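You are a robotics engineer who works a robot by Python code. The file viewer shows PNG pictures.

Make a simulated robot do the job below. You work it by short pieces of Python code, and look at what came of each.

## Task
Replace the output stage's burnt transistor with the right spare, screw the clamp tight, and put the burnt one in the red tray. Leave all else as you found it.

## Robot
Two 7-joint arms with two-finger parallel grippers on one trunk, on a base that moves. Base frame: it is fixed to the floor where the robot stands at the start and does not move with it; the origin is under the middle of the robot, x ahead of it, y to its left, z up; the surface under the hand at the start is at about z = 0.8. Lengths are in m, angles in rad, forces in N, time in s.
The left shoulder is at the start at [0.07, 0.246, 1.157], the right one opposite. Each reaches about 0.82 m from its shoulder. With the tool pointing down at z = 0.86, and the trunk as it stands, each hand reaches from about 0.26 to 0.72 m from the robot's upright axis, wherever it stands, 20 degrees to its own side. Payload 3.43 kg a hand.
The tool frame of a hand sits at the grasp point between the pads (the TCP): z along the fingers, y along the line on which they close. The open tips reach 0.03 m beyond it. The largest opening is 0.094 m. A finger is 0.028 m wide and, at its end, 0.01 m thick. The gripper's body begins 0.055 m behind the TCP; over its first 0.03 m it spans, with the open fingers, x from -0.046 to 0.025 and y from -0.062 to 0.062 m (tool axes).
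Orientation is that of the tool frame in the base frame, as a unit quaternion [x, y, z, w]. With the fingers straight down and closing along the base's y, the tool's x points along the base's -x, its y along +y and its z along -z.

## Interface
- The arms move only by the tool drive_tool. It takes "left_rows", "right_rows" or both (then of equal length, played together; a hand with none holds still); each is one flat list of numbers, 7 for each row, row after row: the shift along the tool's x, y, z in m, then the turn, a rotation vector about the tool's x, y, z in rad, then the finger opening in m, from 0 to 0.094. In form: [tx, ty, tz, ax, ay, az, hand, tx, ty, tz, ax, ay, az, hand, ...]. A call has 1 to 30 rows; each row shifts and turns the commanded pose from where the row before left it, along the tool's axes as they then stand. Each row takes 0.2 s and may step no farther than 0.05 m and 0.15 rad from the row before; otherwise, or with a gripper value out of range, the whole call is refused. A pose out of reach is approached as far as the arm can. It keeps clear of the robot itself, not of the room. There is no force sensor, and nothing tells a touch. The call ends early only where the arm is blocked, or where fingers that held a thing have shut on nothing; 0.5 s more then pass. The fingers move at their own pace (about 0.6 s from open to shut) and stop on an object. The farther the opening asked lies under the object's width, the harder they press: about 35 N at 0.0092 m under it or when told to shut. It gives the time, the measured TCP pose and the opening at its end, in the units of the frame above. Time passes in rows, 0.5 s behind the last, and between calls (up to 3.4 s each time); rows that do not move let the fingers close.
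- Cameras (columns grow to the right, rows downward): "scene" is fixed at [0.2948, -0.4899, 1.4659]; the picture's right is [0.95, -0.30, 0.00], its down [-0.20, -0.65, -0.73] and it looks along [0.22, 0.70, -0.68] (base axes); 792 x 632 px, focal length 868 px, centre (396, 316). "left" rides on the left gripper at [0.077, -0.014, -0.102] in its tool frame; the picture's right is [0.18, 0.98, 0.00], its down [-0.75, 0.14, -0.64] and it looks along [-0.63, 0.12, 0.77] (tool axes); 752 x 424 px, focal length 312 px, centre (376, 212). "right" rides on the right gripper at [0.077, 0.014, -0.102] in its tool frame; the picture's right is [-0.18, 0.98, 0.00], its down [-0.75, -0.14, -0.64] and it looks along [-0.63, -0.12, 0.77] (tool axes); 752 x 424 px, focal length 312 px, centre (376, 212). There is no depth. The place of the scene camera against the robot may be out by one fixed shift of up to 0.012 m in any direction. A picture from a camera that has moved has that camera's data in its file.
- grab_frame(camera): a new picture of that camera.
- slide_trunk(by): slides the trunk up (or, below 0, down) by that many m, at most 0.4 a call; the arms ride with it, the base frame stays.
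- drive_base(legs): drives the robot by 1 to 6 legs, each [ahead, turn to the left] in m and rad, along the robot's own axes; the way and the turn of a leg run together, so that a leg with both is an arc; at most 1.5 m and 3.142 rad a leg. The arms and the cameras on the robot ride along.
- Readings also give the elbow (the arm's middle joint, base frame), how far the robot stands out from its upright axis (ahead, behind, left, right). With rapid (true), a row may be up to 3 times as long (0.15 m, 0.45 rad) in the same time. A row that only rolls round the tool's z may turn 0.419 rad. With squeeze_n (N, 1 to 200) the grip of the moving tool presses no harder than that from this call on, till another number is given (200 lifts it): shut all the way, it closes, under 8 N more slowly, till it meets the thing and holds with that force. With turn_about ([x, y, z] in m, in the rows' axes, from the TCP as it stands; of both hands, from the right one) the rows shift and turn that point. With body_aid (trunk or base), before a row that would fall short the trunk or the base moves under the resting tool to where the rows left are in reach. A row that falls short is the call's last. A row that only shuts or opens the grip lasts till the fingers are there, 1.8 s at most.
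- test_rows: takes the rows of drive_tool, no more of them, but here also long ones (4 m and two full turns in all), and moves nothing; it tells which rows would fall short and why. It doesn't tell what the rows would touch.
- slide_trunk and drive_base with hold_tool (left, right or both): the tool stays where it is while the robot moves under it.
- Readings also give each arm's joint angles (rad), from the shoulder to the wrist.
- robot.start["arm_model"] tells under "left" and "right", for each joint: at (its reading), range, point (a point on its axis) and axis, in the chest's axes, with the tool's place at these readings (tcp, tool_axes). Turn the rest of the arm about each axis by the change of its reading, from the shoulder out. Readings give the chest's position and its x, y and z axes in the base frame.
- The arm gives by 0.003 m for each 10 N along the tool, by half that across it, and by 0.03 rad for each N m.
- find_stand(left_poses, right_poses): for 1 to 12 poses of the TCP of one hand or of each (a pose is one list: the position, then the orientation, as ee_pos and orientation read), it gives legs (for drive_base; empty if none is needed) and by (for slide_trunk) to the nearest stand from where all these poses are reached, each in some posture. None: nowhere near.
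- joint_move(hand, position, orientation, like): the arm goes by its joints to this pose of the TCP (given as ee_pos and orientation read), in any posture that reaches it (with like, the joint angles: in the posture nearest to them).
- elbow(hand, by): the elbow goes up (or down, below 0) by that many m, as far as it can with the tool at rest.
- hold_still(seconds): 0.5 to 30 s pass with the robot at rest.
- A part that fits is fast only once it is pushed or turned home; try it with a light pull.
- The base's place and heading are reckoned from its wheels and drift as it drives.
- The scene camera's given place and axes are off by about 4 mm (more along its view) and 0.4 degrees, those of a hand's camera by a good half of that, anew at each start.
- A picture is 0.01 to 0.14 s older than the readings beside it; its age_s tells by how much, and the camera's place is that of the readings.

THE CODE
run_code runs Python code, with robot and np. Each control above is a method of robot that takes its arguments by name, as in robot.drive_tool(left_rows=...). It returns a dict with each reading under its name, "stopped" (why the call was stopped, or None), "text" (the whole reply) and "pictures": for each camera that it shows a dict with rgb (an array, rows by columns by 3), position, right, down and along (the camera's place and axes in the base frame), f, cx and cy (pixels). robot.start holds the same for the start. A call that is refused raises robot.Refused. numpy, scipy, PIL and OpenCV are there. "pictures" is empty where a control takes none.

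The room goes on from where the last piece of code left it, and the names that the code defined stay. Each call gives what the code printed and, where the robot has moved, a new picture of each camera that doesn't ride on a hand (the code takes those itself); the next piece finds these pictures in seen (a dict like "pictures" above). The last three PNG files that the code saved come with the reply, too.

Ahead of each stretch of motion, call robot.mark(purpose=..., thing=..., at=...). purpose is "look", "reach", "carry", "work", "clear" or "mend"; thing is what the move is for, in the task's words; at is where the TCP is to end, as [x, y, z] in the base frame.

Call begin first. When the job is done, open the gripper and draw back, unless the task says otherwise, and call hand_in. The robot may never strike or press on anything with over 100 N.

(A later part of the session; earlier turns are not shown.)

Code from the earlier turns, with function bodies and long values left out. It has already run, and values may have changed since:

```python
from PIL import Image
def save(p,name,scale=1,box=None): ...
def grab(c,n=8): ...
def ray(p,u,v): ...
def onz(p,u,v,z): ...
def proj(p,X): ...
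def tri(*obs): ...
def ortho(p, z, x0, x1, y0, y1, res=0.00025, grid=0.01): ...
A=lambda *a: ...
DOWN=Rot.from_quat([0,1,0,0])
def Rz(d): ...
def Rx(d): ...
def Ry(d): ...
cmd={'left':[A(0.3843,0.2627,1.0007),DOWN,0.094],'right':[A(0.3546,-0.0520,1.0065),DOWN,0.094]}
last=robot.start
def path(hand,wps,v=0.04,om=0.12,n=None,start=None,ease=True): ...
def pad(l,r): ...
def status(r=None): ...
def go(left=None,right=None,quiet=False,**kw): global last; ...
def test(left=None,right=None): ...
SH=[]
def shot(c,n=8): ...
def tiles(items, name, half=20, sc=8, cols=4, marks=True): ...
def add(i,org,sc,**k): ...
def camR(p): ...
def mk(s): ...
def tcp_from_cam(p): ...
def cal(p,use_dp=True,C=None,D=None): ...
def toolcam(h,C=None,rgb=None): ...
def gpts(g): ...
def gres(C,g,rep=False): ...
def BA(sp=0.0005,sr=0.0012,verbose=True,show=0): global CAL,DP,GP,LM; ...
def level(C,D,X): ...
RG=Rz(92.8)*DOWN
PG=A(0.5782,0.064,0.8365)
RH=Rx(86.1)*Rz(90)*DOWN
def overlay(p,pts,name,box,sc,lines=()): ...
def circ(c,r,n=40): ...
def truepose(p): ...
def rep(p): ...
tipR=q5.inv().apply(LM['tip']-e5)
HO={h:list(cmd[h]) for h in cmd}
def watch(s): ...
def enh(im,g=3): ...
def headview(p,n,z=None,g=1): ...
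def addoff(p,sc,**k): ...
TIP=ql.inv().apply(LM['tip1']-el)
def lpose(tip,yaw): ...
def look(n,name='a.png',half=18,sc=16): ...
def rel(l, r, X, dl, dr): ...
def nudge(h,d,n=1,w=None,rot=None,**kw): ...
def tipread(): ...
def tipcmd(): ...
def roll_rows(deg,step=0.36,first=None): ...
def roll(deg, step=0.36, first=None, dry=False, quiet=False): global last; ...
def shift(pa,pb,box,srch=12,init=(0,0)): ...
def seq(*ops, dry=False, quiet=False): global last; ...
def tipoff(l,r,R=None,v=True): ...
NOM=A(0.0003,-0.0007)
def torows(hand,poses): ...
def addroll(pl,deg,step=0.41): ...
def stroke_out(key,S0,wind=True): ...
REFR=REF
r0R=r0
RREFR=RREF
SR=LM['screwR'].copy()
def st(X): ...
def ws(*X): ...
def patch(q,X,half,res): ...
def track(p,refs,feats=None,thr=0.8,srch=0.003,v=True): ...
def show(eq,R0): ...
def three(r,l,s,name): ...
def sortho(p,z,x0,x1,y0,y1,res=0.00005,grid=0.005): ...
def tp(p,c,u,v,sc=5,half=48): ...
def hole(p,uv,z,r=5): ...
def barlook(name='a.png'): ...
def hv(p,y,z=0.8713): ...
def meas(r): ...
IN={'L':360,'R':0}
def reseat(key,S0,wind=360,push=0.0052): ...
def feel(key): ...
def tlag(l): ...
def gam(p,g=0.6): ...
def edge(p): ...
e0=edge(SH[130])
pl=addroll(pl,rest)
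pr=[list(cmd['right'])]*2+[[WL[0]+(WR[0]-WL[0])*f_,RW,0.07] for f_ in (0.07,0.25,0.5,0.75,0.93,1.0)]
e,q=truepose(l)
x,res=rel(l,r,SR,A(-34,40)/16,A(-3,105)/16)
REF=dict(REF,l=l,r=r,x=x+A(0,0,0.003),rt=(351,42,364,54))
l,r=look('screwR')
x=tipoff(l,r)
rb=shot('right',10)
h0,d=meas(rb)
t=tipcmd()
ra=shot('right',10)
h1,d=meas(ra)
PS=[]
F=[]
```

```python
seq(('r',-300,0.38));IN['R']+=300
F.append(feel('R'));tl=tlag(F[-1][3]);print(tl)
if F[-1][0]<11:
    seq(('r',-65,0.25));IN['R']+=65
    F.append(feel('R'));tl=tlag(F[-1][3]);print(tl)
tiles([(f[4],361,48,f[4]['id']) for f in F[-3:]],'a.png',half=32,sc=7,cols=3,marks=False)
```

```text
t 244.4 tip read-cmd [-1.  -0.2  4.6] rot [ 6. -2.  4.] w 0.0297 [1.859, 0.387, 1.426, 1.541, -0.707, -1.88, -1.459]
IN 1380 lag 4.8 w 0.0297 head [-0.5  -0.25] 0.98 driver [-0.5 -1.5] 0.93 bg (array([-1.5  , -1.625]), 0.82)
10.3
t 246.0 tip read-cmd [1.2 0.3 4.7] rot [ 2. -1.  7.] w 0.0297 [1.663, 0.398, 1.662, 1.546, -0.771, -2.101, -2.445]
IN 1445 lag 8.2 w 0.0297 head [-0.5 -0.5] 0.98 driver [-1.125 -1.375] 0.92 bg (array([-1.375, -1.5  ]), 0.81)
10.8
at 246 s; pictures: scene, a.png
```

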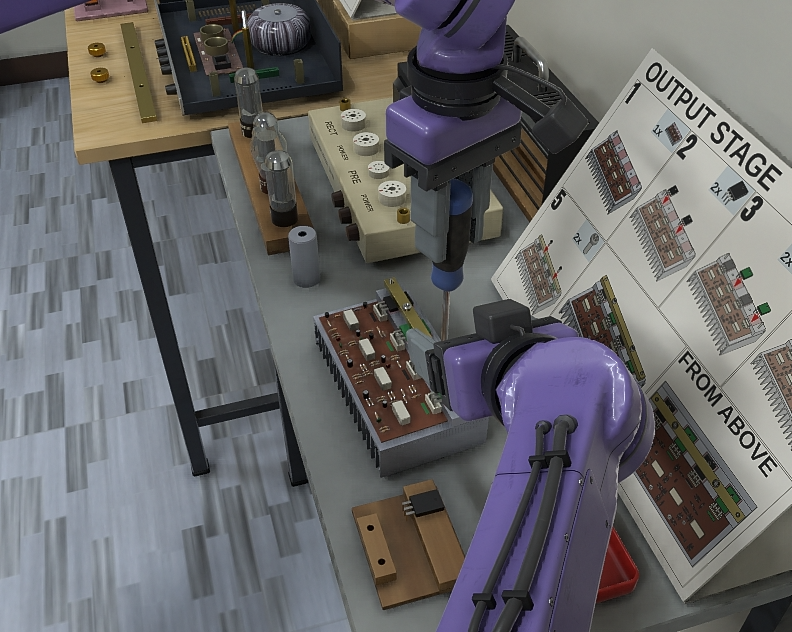

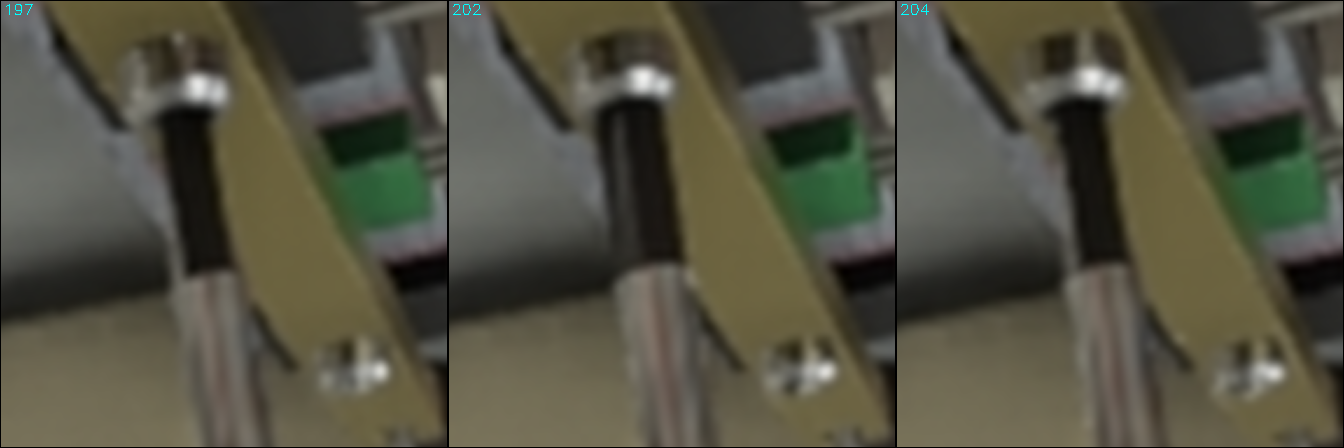

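```python
t=tipcmd()
seq(('r',4,0.2),('m',A(0,0,SR[2]+0.003-t[2]),2),('r',91,0.41))
l,r=look('screwR');track(l,[70,14,71,174],thr=0.75)
e,q=truepose(l);x=e+q.apply(TIP)-SR;print('tip by tracking',x*1e3,shift(SH[16],l,(368,78,380,92),3))
assert np.abs(x[:2]).max()<0.0018
t=tipcmd();x=x*0.8
seq(('m',A(-x[0],-x[1],-0.003),1),('m',A(0,0,-0.004),1),('m',A(x[0],x[1],SR[2]-0.0078-(t[2]-0.007)),1))
IN['R']-=5
F.append(feel('R'));print(tlag(F[-1][3]))
tiles([(f[4],361,48,f[4]['id']) for f in F[-2:]],'b.png',half=32,sc=6,cols=2,marks=False)
```

```text
t 248.2 tip read-cmd [ 0.1 -0.5 -1.8] rot [-4.  7.  1.] w 0.0296 [1.965, 0.372, 1.307, 1.531, -0.641, -1.784, -1.023]
track 205 30 pts, median 0.37 outl 5 [ 0.7 -0.4  0.7 -2.3 -0.7  3. ]
tip by tracking [ 0.7989 -0.1991  2.3283] (array([-0.125, -1.375]), 0.83)
t 249.0 tip read-cmd [-0.3  0.7  6. ] rot [-5.  3. -1.] w 0.0296 [1.957, 0.377, 1.304, 1.536, -0.653, -1.77, -1.031]
IN 1440 lag -0.8 w 0.0296 head [-0.625 -0.625] 0.97 driver [-1.625 -1.5  ] 0.83 bg (array([-2.25 , -1.875]), 0.83)
3.2
at 249 s; pictures: scene, a.png, b.png
```

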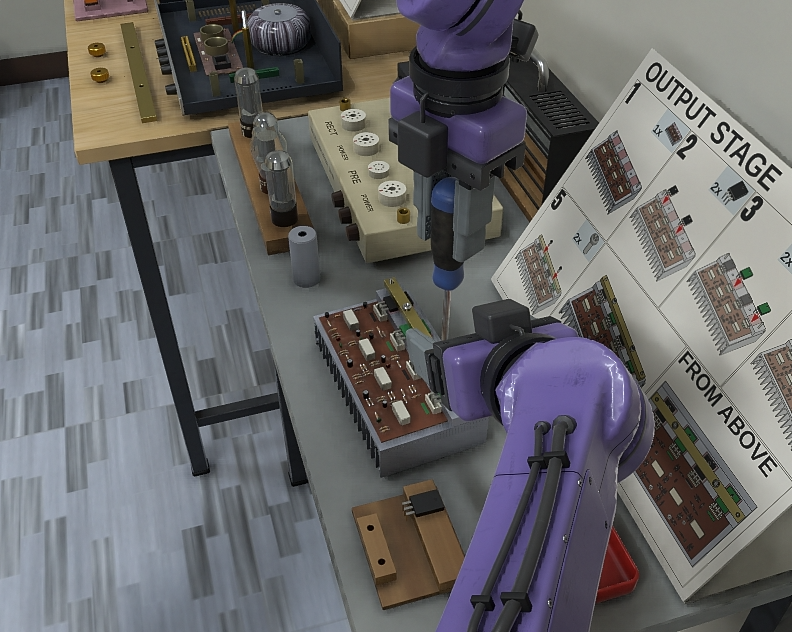

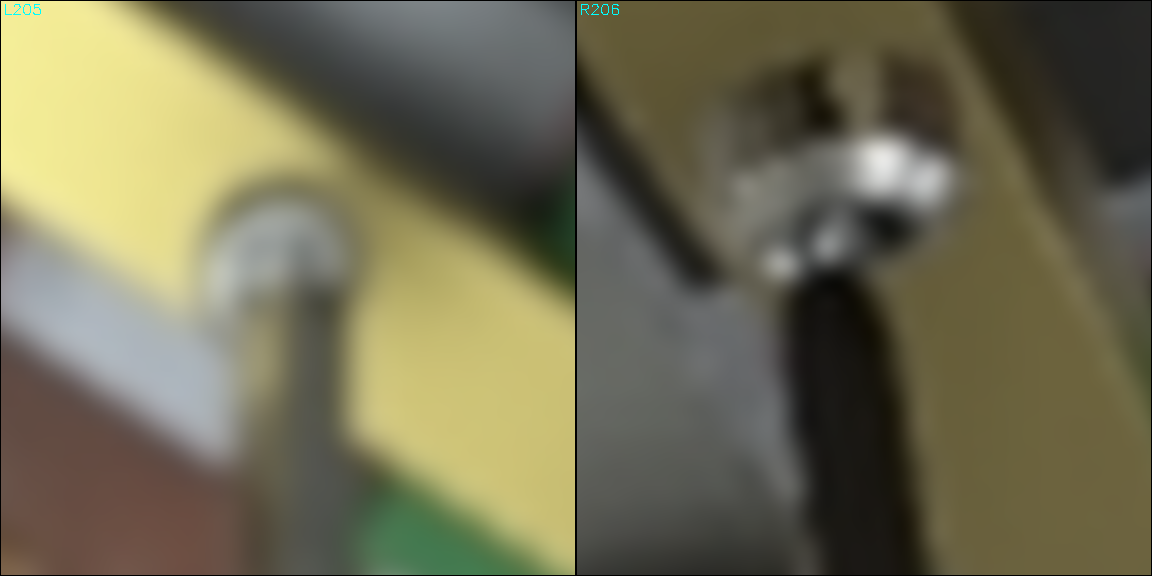

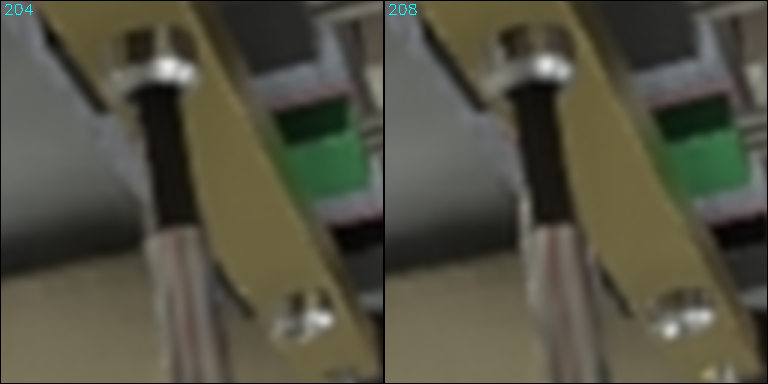

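```python
for dg in (50,32):
    seq(('r',-dg,0.18));IN['R']+=dg;F.append(feel('R'));tl=tlag(F[-1][3]);print(tl,(edge(F[-1][3])-e0).round(1))
    if F[-1][0]>23 or F[-1][2]>-0.7: break
tiles([(f[4],361,48,f[4]['id']) for f in F[-3:]],'a.png',half=32,sc=7,cols=3,marks=False)
```

```text
t 250.7 tip read-cmd [1.3 0.1 5.4] rot [ 3. -7.  7.] w 0.0297 [1.817, 0.393, 1.477, 1.543, -0.726, -1.925, -1.773]
IN 1490 lag 7.6 w 0.0297 head [-0.375 -0.625] 0.96 driver [-0.375 -2.125] 0.93 bg (array([-2.375, -1.875]), 0.83)
9.4 [-0.9 -0.7 -0.8 -0.8 -0.8 -1.1 -1.  -1.1 -0.9 -0.8 -0.6]
t 252.2 tip read-cmd [ 0.2 -1.2  6.1] rot [ 3. -6. 15.] w 0.03 [1.723, 0.4, 1.593, 1.548, -0.759, -2.033, -2.251]
IN 1522 lag 15.7 w 0.03 head [-0.5  -0.75] 0.97 driver [-1.25  -1.875] 0.81 bg (array([-2.375, -1.875]), 0.82)
16.0 [-0.6 -0.6 -0.7 -0.6 -0.8 -0.9 -0.7 -0.7 -0.5 -0.6 -0.9]
at 252 s; pictures: scene, a.png
```

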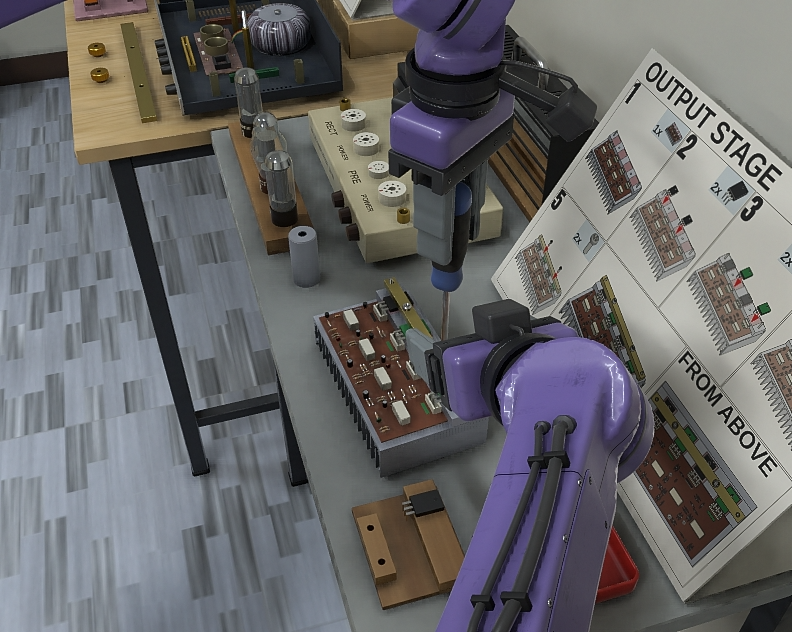

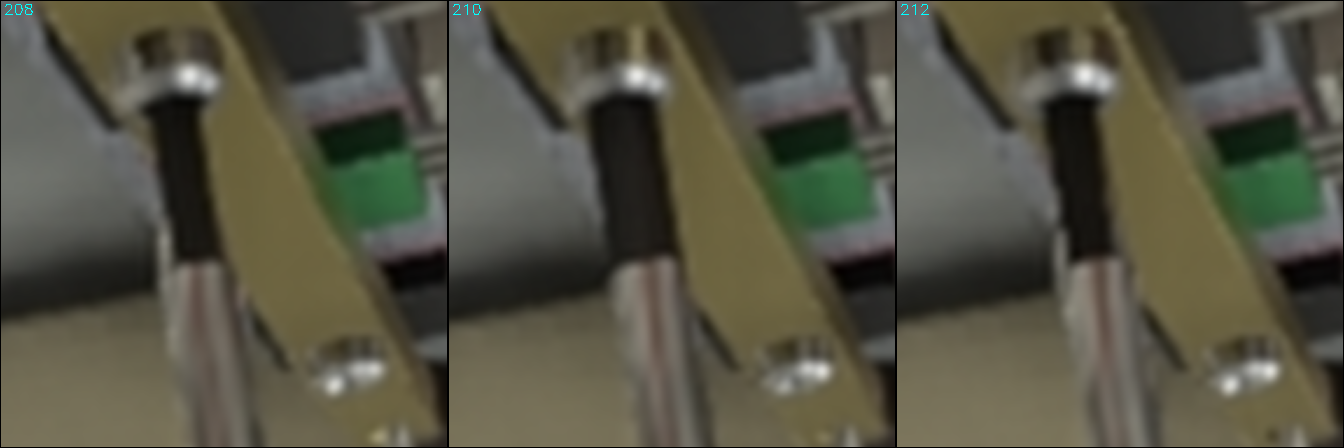

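```python
assert seq(('r',-35,0.18),dry=True)
seq(('r',-35,0.18));IN['R']+=35;F.append(feel('R'));tl=tlag(F[-1][3]);print(tl,(edge(F[-1][3])-e0).round(1))
tiles([(f[4],361,48,f[4]['id']) for f in F[-3:]],'a.png',half=32,sc=7,cols=3,marks=False)
seq(('r',-10,0.18),dry=True)
```

```text
every row is in reach
t 253.6 tip read-cmd [-0.2 -0.1  6.5] rot [ 0. -3. 27.] w 0.0301 [1.613, 0.394, 1.726, 1.55, -0.782, -2.164, -2.77]
IN 1557 lag 27.7 w 0.0301 head [-0.75  -0.875] 0.97 driver [-0.5 -2. ] 0.96 bg (array([-2.125, -2.   ]), 0.82)
29.7 [-0.1 -0.  -0.2 -0.2 -0.4 -0.5 -0.5 -0.9 -0.8 -0.9 -1.1]
every row is in reach
at 254 s; pictures: scene, a.png
```

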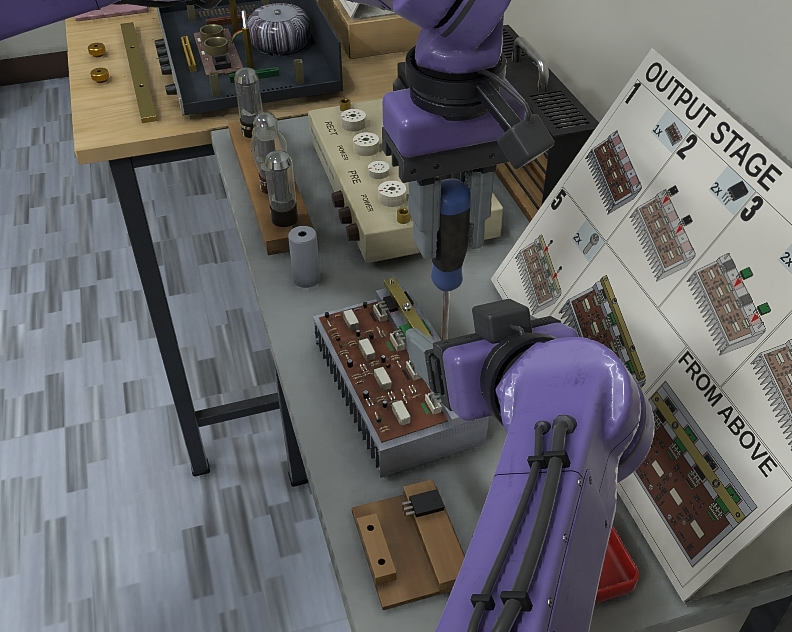

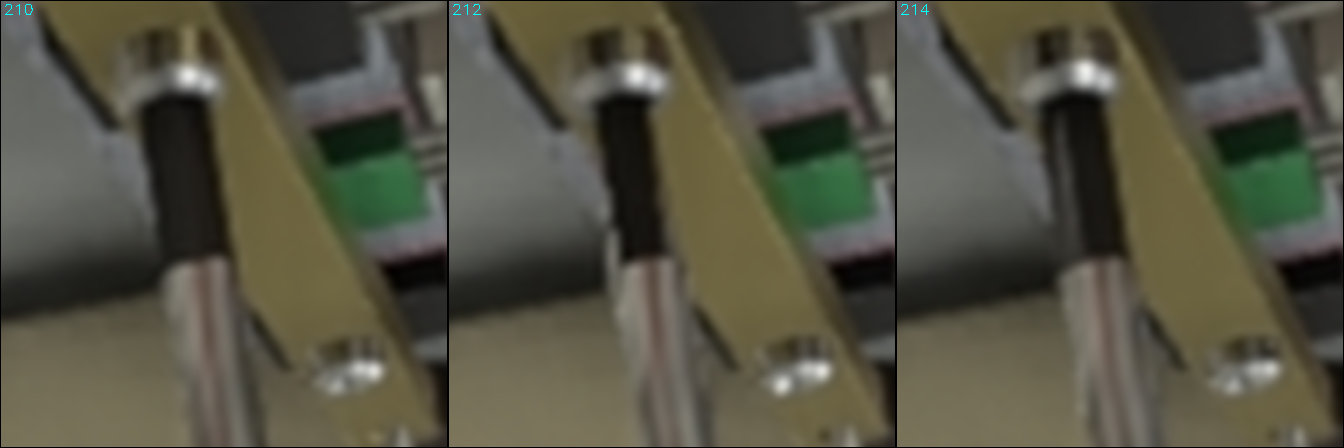

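```python
t0=tipcmd();yaw=-270.0;print((cmd['left'][1].inv()*Rz(yaw)*DOWN).magnitude())
DH=A(0.012,-0.075,0)
PL2=HO['left'][0]+DH;PH2=HO['right'][0]+DH
pl=[lpose(t0+A(0,0,0.003),yaw+5),lpose(t0+A(0,0,0.009),yaw+5),lpose(t0+A(0,0,0.014),yaw+5)]
pl+=path('left',[[PL2,HO['left'][1],0.0]],n=12,start=pl[-1])
pr=[list(cmd['right'])]*5+path('right',[[PH2+A(0,-0.035,-0.012),Rx(80)*Rz(90)*DOWN,0.06],[PH2+A(0,0,-0.001),RH,0.048]],n=12)
test(left=pl,right=pr)
print(max(np.linalg.norm(np.array(torows('left',pl)).reshape(-1,7)[:,3:6],axis=1)))
robot.mark(purpose='carry',thing='screwdriver',at=[float(x) for x in PL2])
go(left=pl,right=pr)
l=shot('left',10);r=shot('right',10);s=shot('scene')
rep(l);rep(r)
save(np.vstack([np.hstack([SH[12]['rgb'],l['rgb']]),np.hstack([SH[9]['rgb'],r['rgb']])]),'a.png')
print(shift(SH[9],r,(340,115,390,165),15))
```

```text
2.55351295663786e-15
every row is in reach
0.13845834055211156
left [0.512  0.0516 1.0714] err mm [ 0.6 -0.1 -0.1] rot mrad [ 2. -2.  2.] w 0.0298 q [1.95, 0.405, 1.386, 1.522, -0.618, -1.892, -1.449]
right [0.5122 0.0322 1.0191] err mm [0.9 0.2 0.1] rot mrad [3. 3. 3.] w 0.0496 q [1.052, 0.677, 1.876, 1.651, -0.302, -0.771, -1.288]
t 257.6 chest [0.0, 0.0, 1.1582] stopped None
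215 left true-cmd [-0.2  0.8  0.1] [ 2.3 -1.1  4.3]
216 right true-cmd [ 0.3 -0.8  1.5] [2.6 2.8 1.6]
(array([-1.25,  1.25]), 0.99)
at 258 s; pictures: scene, a.png
```

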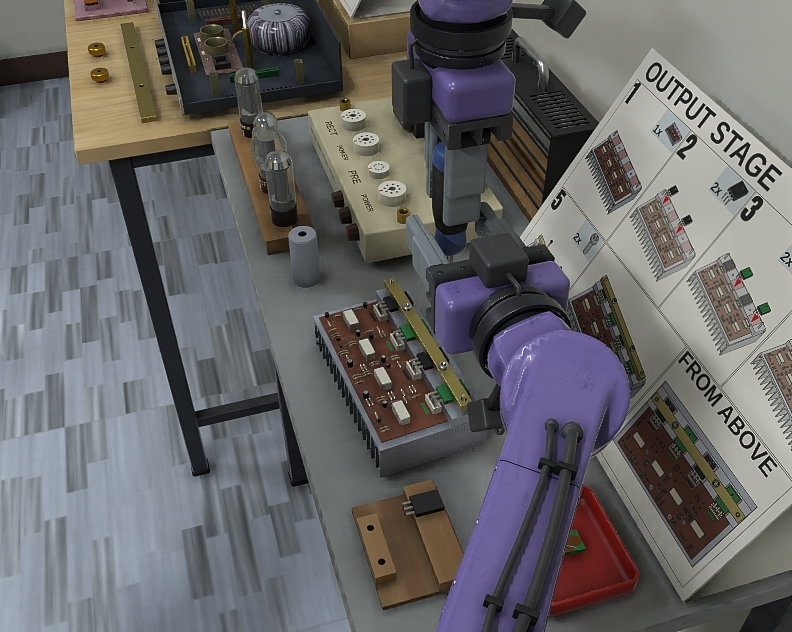

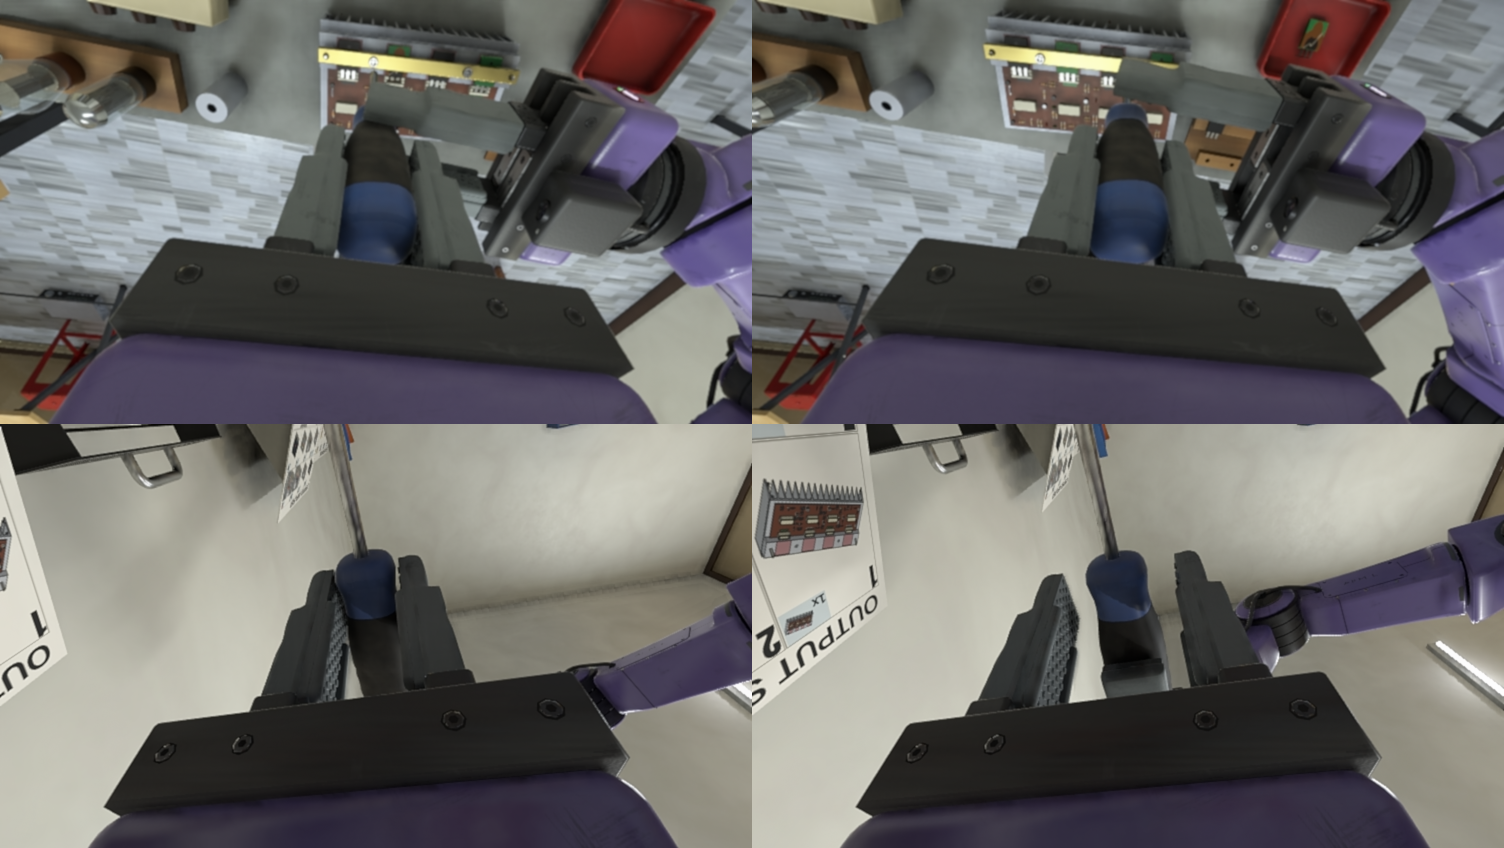

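```python
c=cmd['right'];go(right=[[c[0],c[1],0.0]],squeeze_n=200)
assert 0.025<last['right_width']<0.031
ra=shot('right',8)
s0=[PL2,HO['left'][1],0.056]
pl=[s0]+path('left',[[PL2+A(0,0,0.06),s0[1],0.06],[PL2+A(-0.005,0.03,0.085),s0[1],0.07],[A(0.48,0.28,1.12),Rz(-179.9)*DOWN,0.094]],v=0.032,start=s0)
pr=[list(cmd['right'])]*7+path('right',[[A(0.557,0.052,0.987),Rx(40)*Rz(91)*DOWN,0],[A(0.578,0.064,0.89),RG,0],[PG+A(-0.0005,0,0.005),RG,0]],v=0.03)
print(len(pl),len(pr));test(left=pl,right=pr)
for a_,b_ in list(zip(*pad(pl,pr)))[4::2]: print(a_[0]-A(0,0,.03),b_[0]+b_[1].apply(tipR),b_[0]+b_[1].apply(A(-0.08,0,0.016)))
```

```text
left [0.5117 0.0517 1.0711] err mm [ 0.3 -0.  -0.4] rot mrad [2. 0. 2.] w 0.0298 q [1.95, 0.405, 1.386, 1.522, -0.616, -1.894, -1.449]
right [0.512  0.0325 1.019 ] err mm [ 0.7  0.5 -0. ] rot mrad [ 2.  4. -0.] w 0.0289 q [1.052, 0.677, 1.876, 1.653, -0.302, -0.77, -1.288]
t 258.4 chest [0.0001, 0.0, 1.1582] stopped None
13 25
every row is in reach
[0.507  0.0777 1.126 ] [0.5114 0.0531 0.8929] [0.5113 0.0534 1.0977]
[0.4997 0.1265 1.1259] [0.5114 0.0531 0.8929] [0.5113 0.0534 1.0977]
[0.4924 0.1792 1.121 ] [0.5213 0.0395 0.8899] [0.5206 0.068  1.0927]
[0.4851 0.2371 1.107 ] [0.5347 0.0191 0.8859] [0.5332 0.0879 1.0789]
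[0.48 0.28 1.09] [ 0.5466 -0.0009  0.8835] [0.5442 0.1054 1.0586]
[0.48 0.28 1.09] [ 0.5567 -0.0194  0.8837] [0.5534 0.12   1.0338]
[0.48 0.28 1.09] [ 0.5659 -0.0351  0.8844] [0.561  0.1317 1.0033]
[0.48 0.28 1.09] [ 0.575  -0.0469  0.8791] [0.5682 0.1403 0.962 ]
[0.48 0.28 1.09] [ 0.5818 -0.0555  0.8693] [0.5731 0.1445 0.9128]
[0.48 0.28 1.09] [ 0.5841 -0.0602  0.8484] [0.5741 0.1439 0.8621]
[0.48 0.28 1.09] [ 0.5838 -0.0602  0.8118] [0.5738 0.1439 0.8255]
at 258 s; pictures: scene
```

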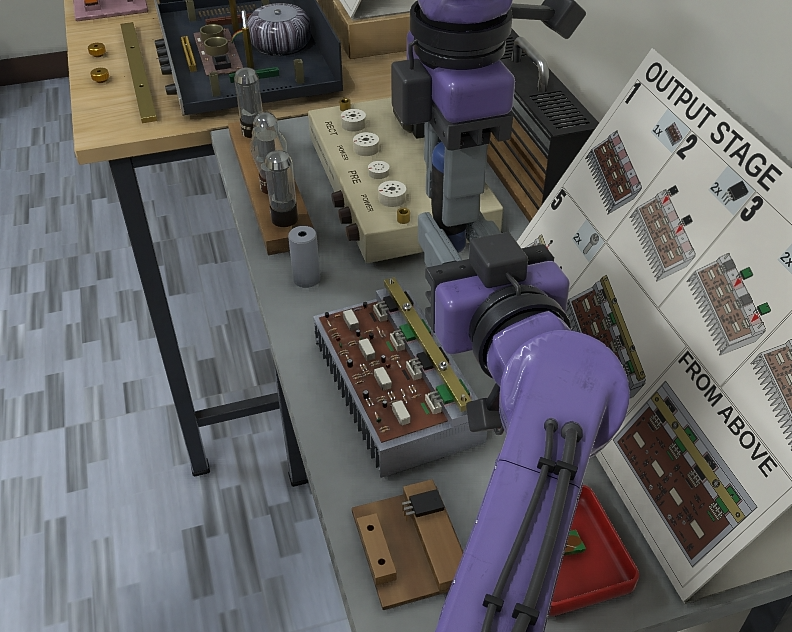

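```python
robot.mark(purpose='carry',thing='screwdriver',at=[float(x) for x in PG])
go(left=pl,right=pr)
r=shot('right',12);s=shot('scene');l=shot('left',12)
show(track(r,[5,82,4]),RG);show(track(SH[6],[5]),RG)
print(shift(SH[6],r,(340,115,390,165),15),shift(SH[6],r,(318,2,355,40),10))
save(np.hstack([SH[6]['rgb'],r['rgb']]),'a.png')
```

```text
left [0.4798 0.2794 1.1209] err mm [-0.2 -0.6  0.9] rot mrad [-2. -0.  2.] w 0.0928 q [2.101, 1.038, 1.361, 1.784, -0.483, -2.192, -1.62]
right [0.5782 0.0643 0.842 ] err mm [0.5 0.3 0.5] rot mrad [-1. -1.  5.] w 0.0288 q [1.543, -0.229, 1.031, 0.684, -0.747, -1.445, -0.361]
t 264.3 chest [0.0, 0.0002, 1.1581] stopped None
track 219 20 pts, median 0.33 outl 3 [-0.7 -0.2 -1.5  2.7 -3.9 -0.7]
  stage: tips [ 73.  -26.3 810.8] rot [ 1.3 -6.4  3.2]
track 6 20 pts, median 0.05 outl 1 [-0.2 -0.8 -1.  -0.7  0.1  0.1]
  stage: tips [ 73.5 -27.1 804.6] rot [ 0.4 -0.4  0.9]
(array([-0.875,  0.625]), 0.96) (array([1.   , 9.875]), 0.94)
at 264 s; pictures: scene, a.png
```

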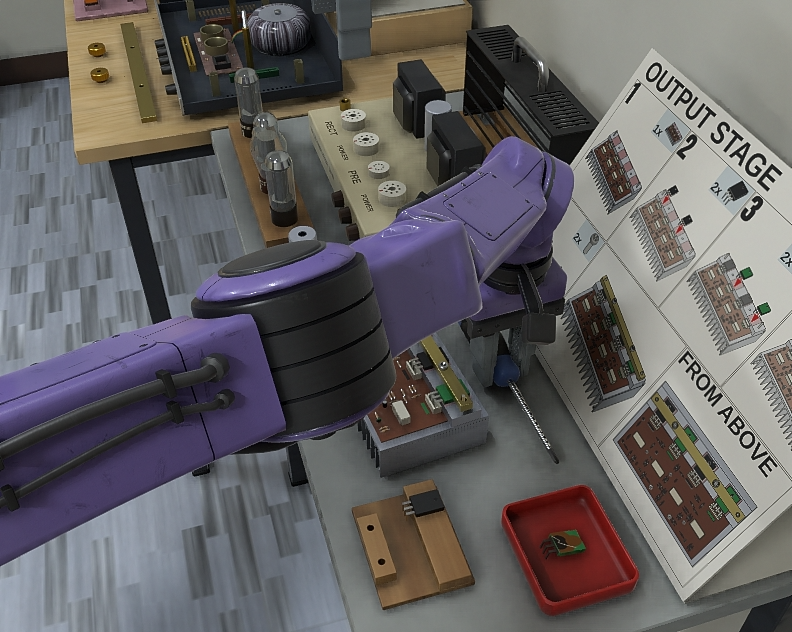

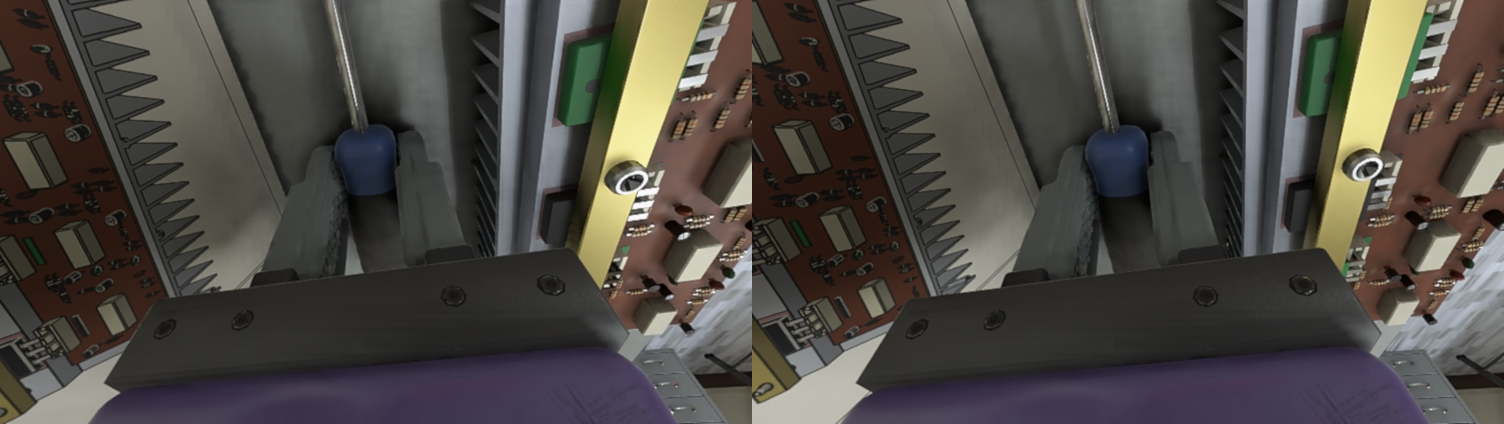

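```python
c=cmd['right'][0];c2=c+A(0,0,-0.0064)
go(right=[[c+A(0,0,-0.004),RG,0],[c2,RG,0],[c2,RG,0]],quiet=True)
END=A(0.37,-0.06,1.01)
robot.mark(purpose='clear',thing='screwdriver',at=[float(x) for x in END])
s0=[c2,RG,0.046]
pr=[s0]+path('right',[[A(0.576,0.064,0.905),RG,0.05],[A(0.52,0.035,0.965),Rz(68)*DOWN,0.075],[END,Rz(10)*DOWN,0.094]],v=0.035,start=s0)
test(right=pr)
go(right=pr)
r=shot('right',16);s=shot('scene');l=shot('left',16)
box=(300,255,650,625)
save(np.hstack([np.array(Image.fromarray(p['rgb']).crop(box)) for p in (SH[0],s)]),'a.png',2.2)
tiles([(p,430,350,p['id']) for p in (SH[0],s)],'b.png',half=75,sc=5,cols=2,marks=False)
save(np.hstack([l['rgb'],r['rgb']]),'c.png')
for n,b in dict(stage=(355,380,420,470),holder=(350,495,400,610),black=(402,485,445,520),tray=(500,570,640,618),driver=(455,305,560,470),sheet=(640,60,780,190),amp=(360,150,500,260)).items(): print(n,shift(SH[0],s,b,5))
```

```text
every row is in reach
left [0.4799 0.2806 1.1208] err mm [-0.1  0.6  0.8] rot mrad [-2. -0.  2.] w 0.0928 q [2.105, 1.04, 1.361, 1.784, -0.48, -2.196, -1.618]
right [ 0.3718 -0.06    1.0084] err mm [ 1.8  0.  -1.6] rot mrad [-2. -2.  2.] w 0.0916 q [2.583, 0.274, 0.785, 2.129, -0.461, -1.068, 1.262]
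t 270.0 chest [0.0009, 0.0001, 1.1559] stopped None
stage (array([0.   , 0.125]), 0.88)
holder (array([ 0.   , -0.125]), 0.96)
black (array([0., 0.]), 1.0)
tray (array([-0.125,  0.   ]), 0.99)
driver (array([0., 0.]), 0.97)
sheet (array([0., 0.]), 0.99)
amp (array([0., 0.]), 0.95)
at 270 s; pictures: scene, a.png, b.png, c.png
```

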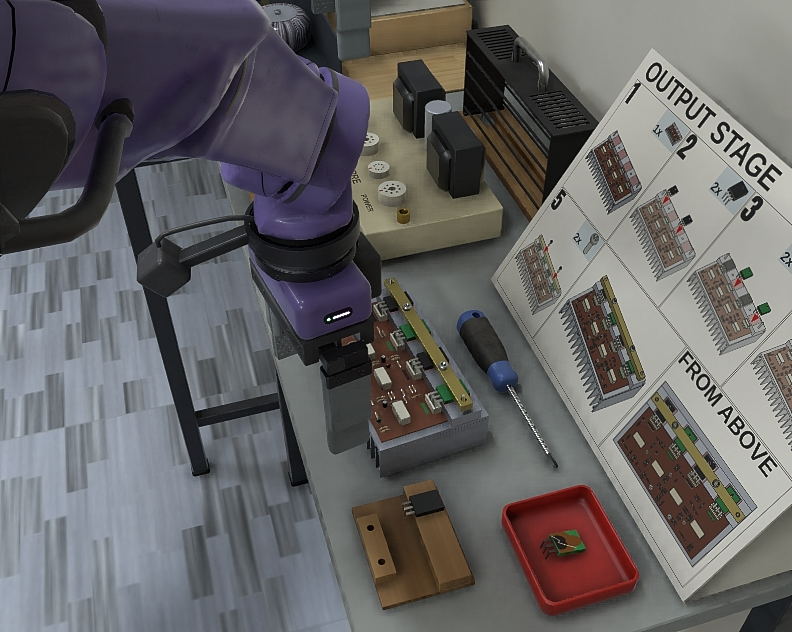

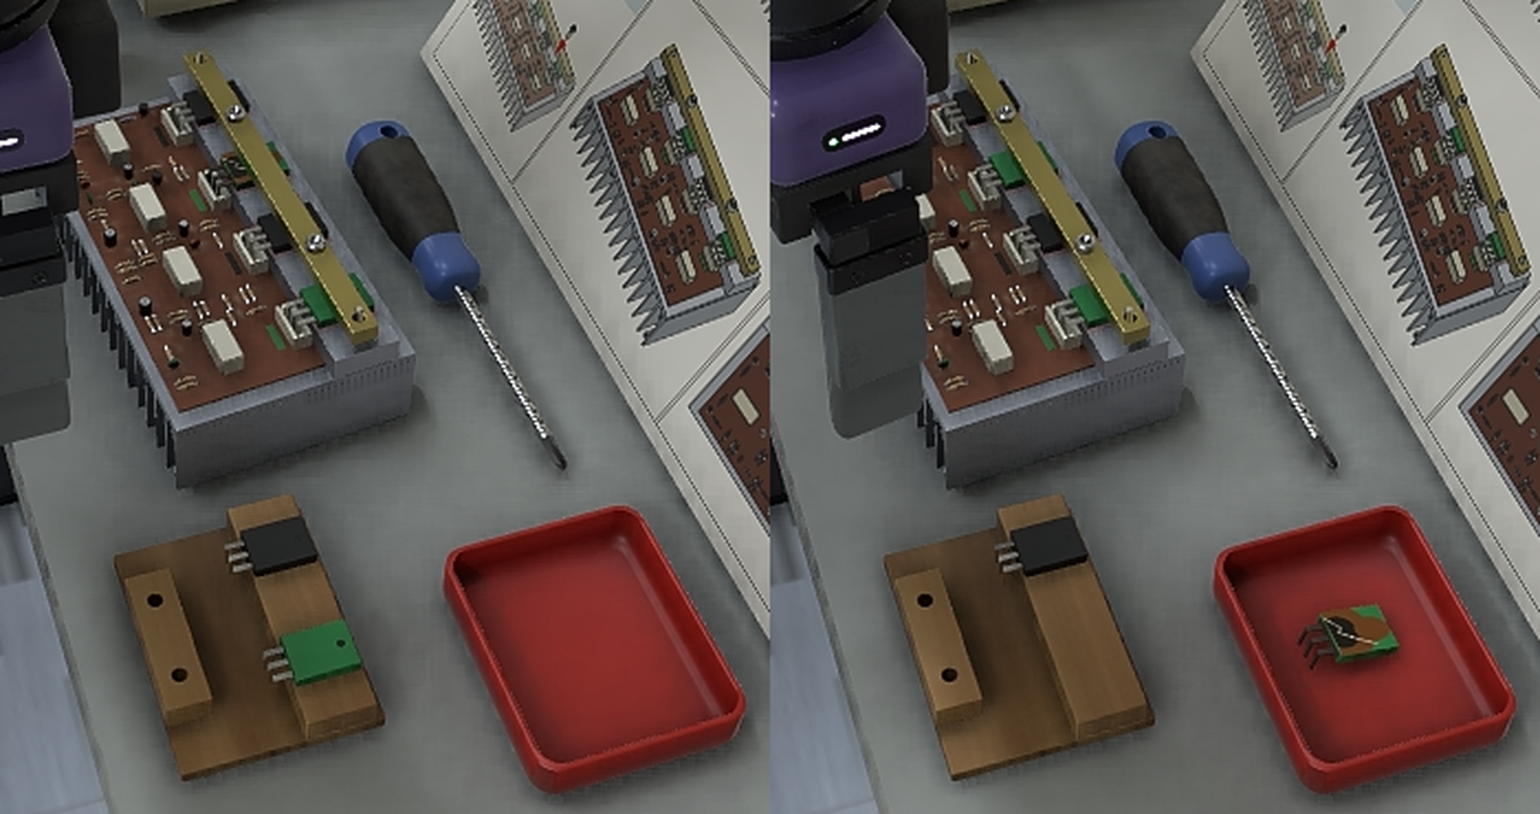

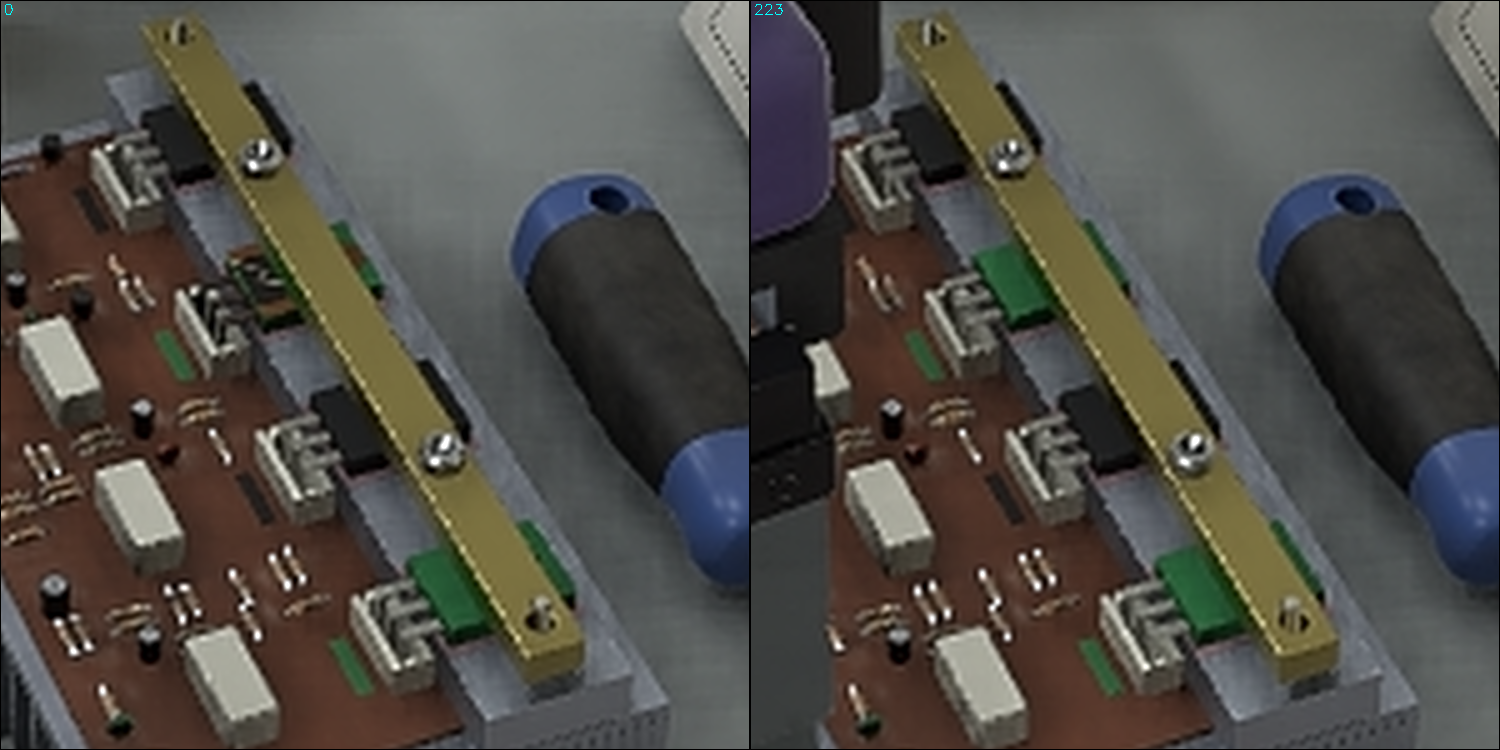

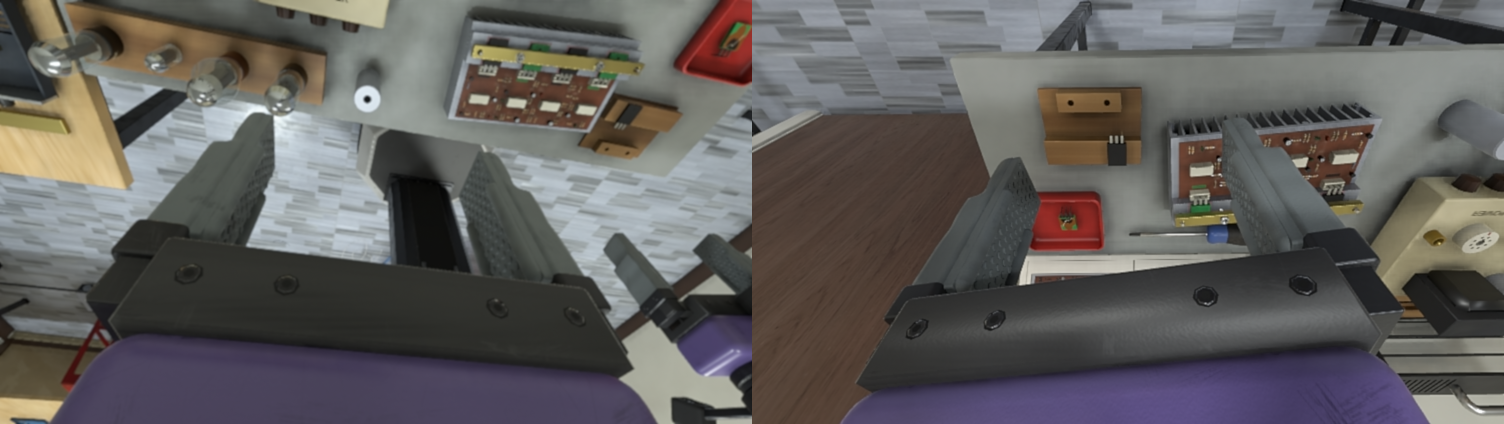

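Request:
hand_in()

```text
Handed in.
```

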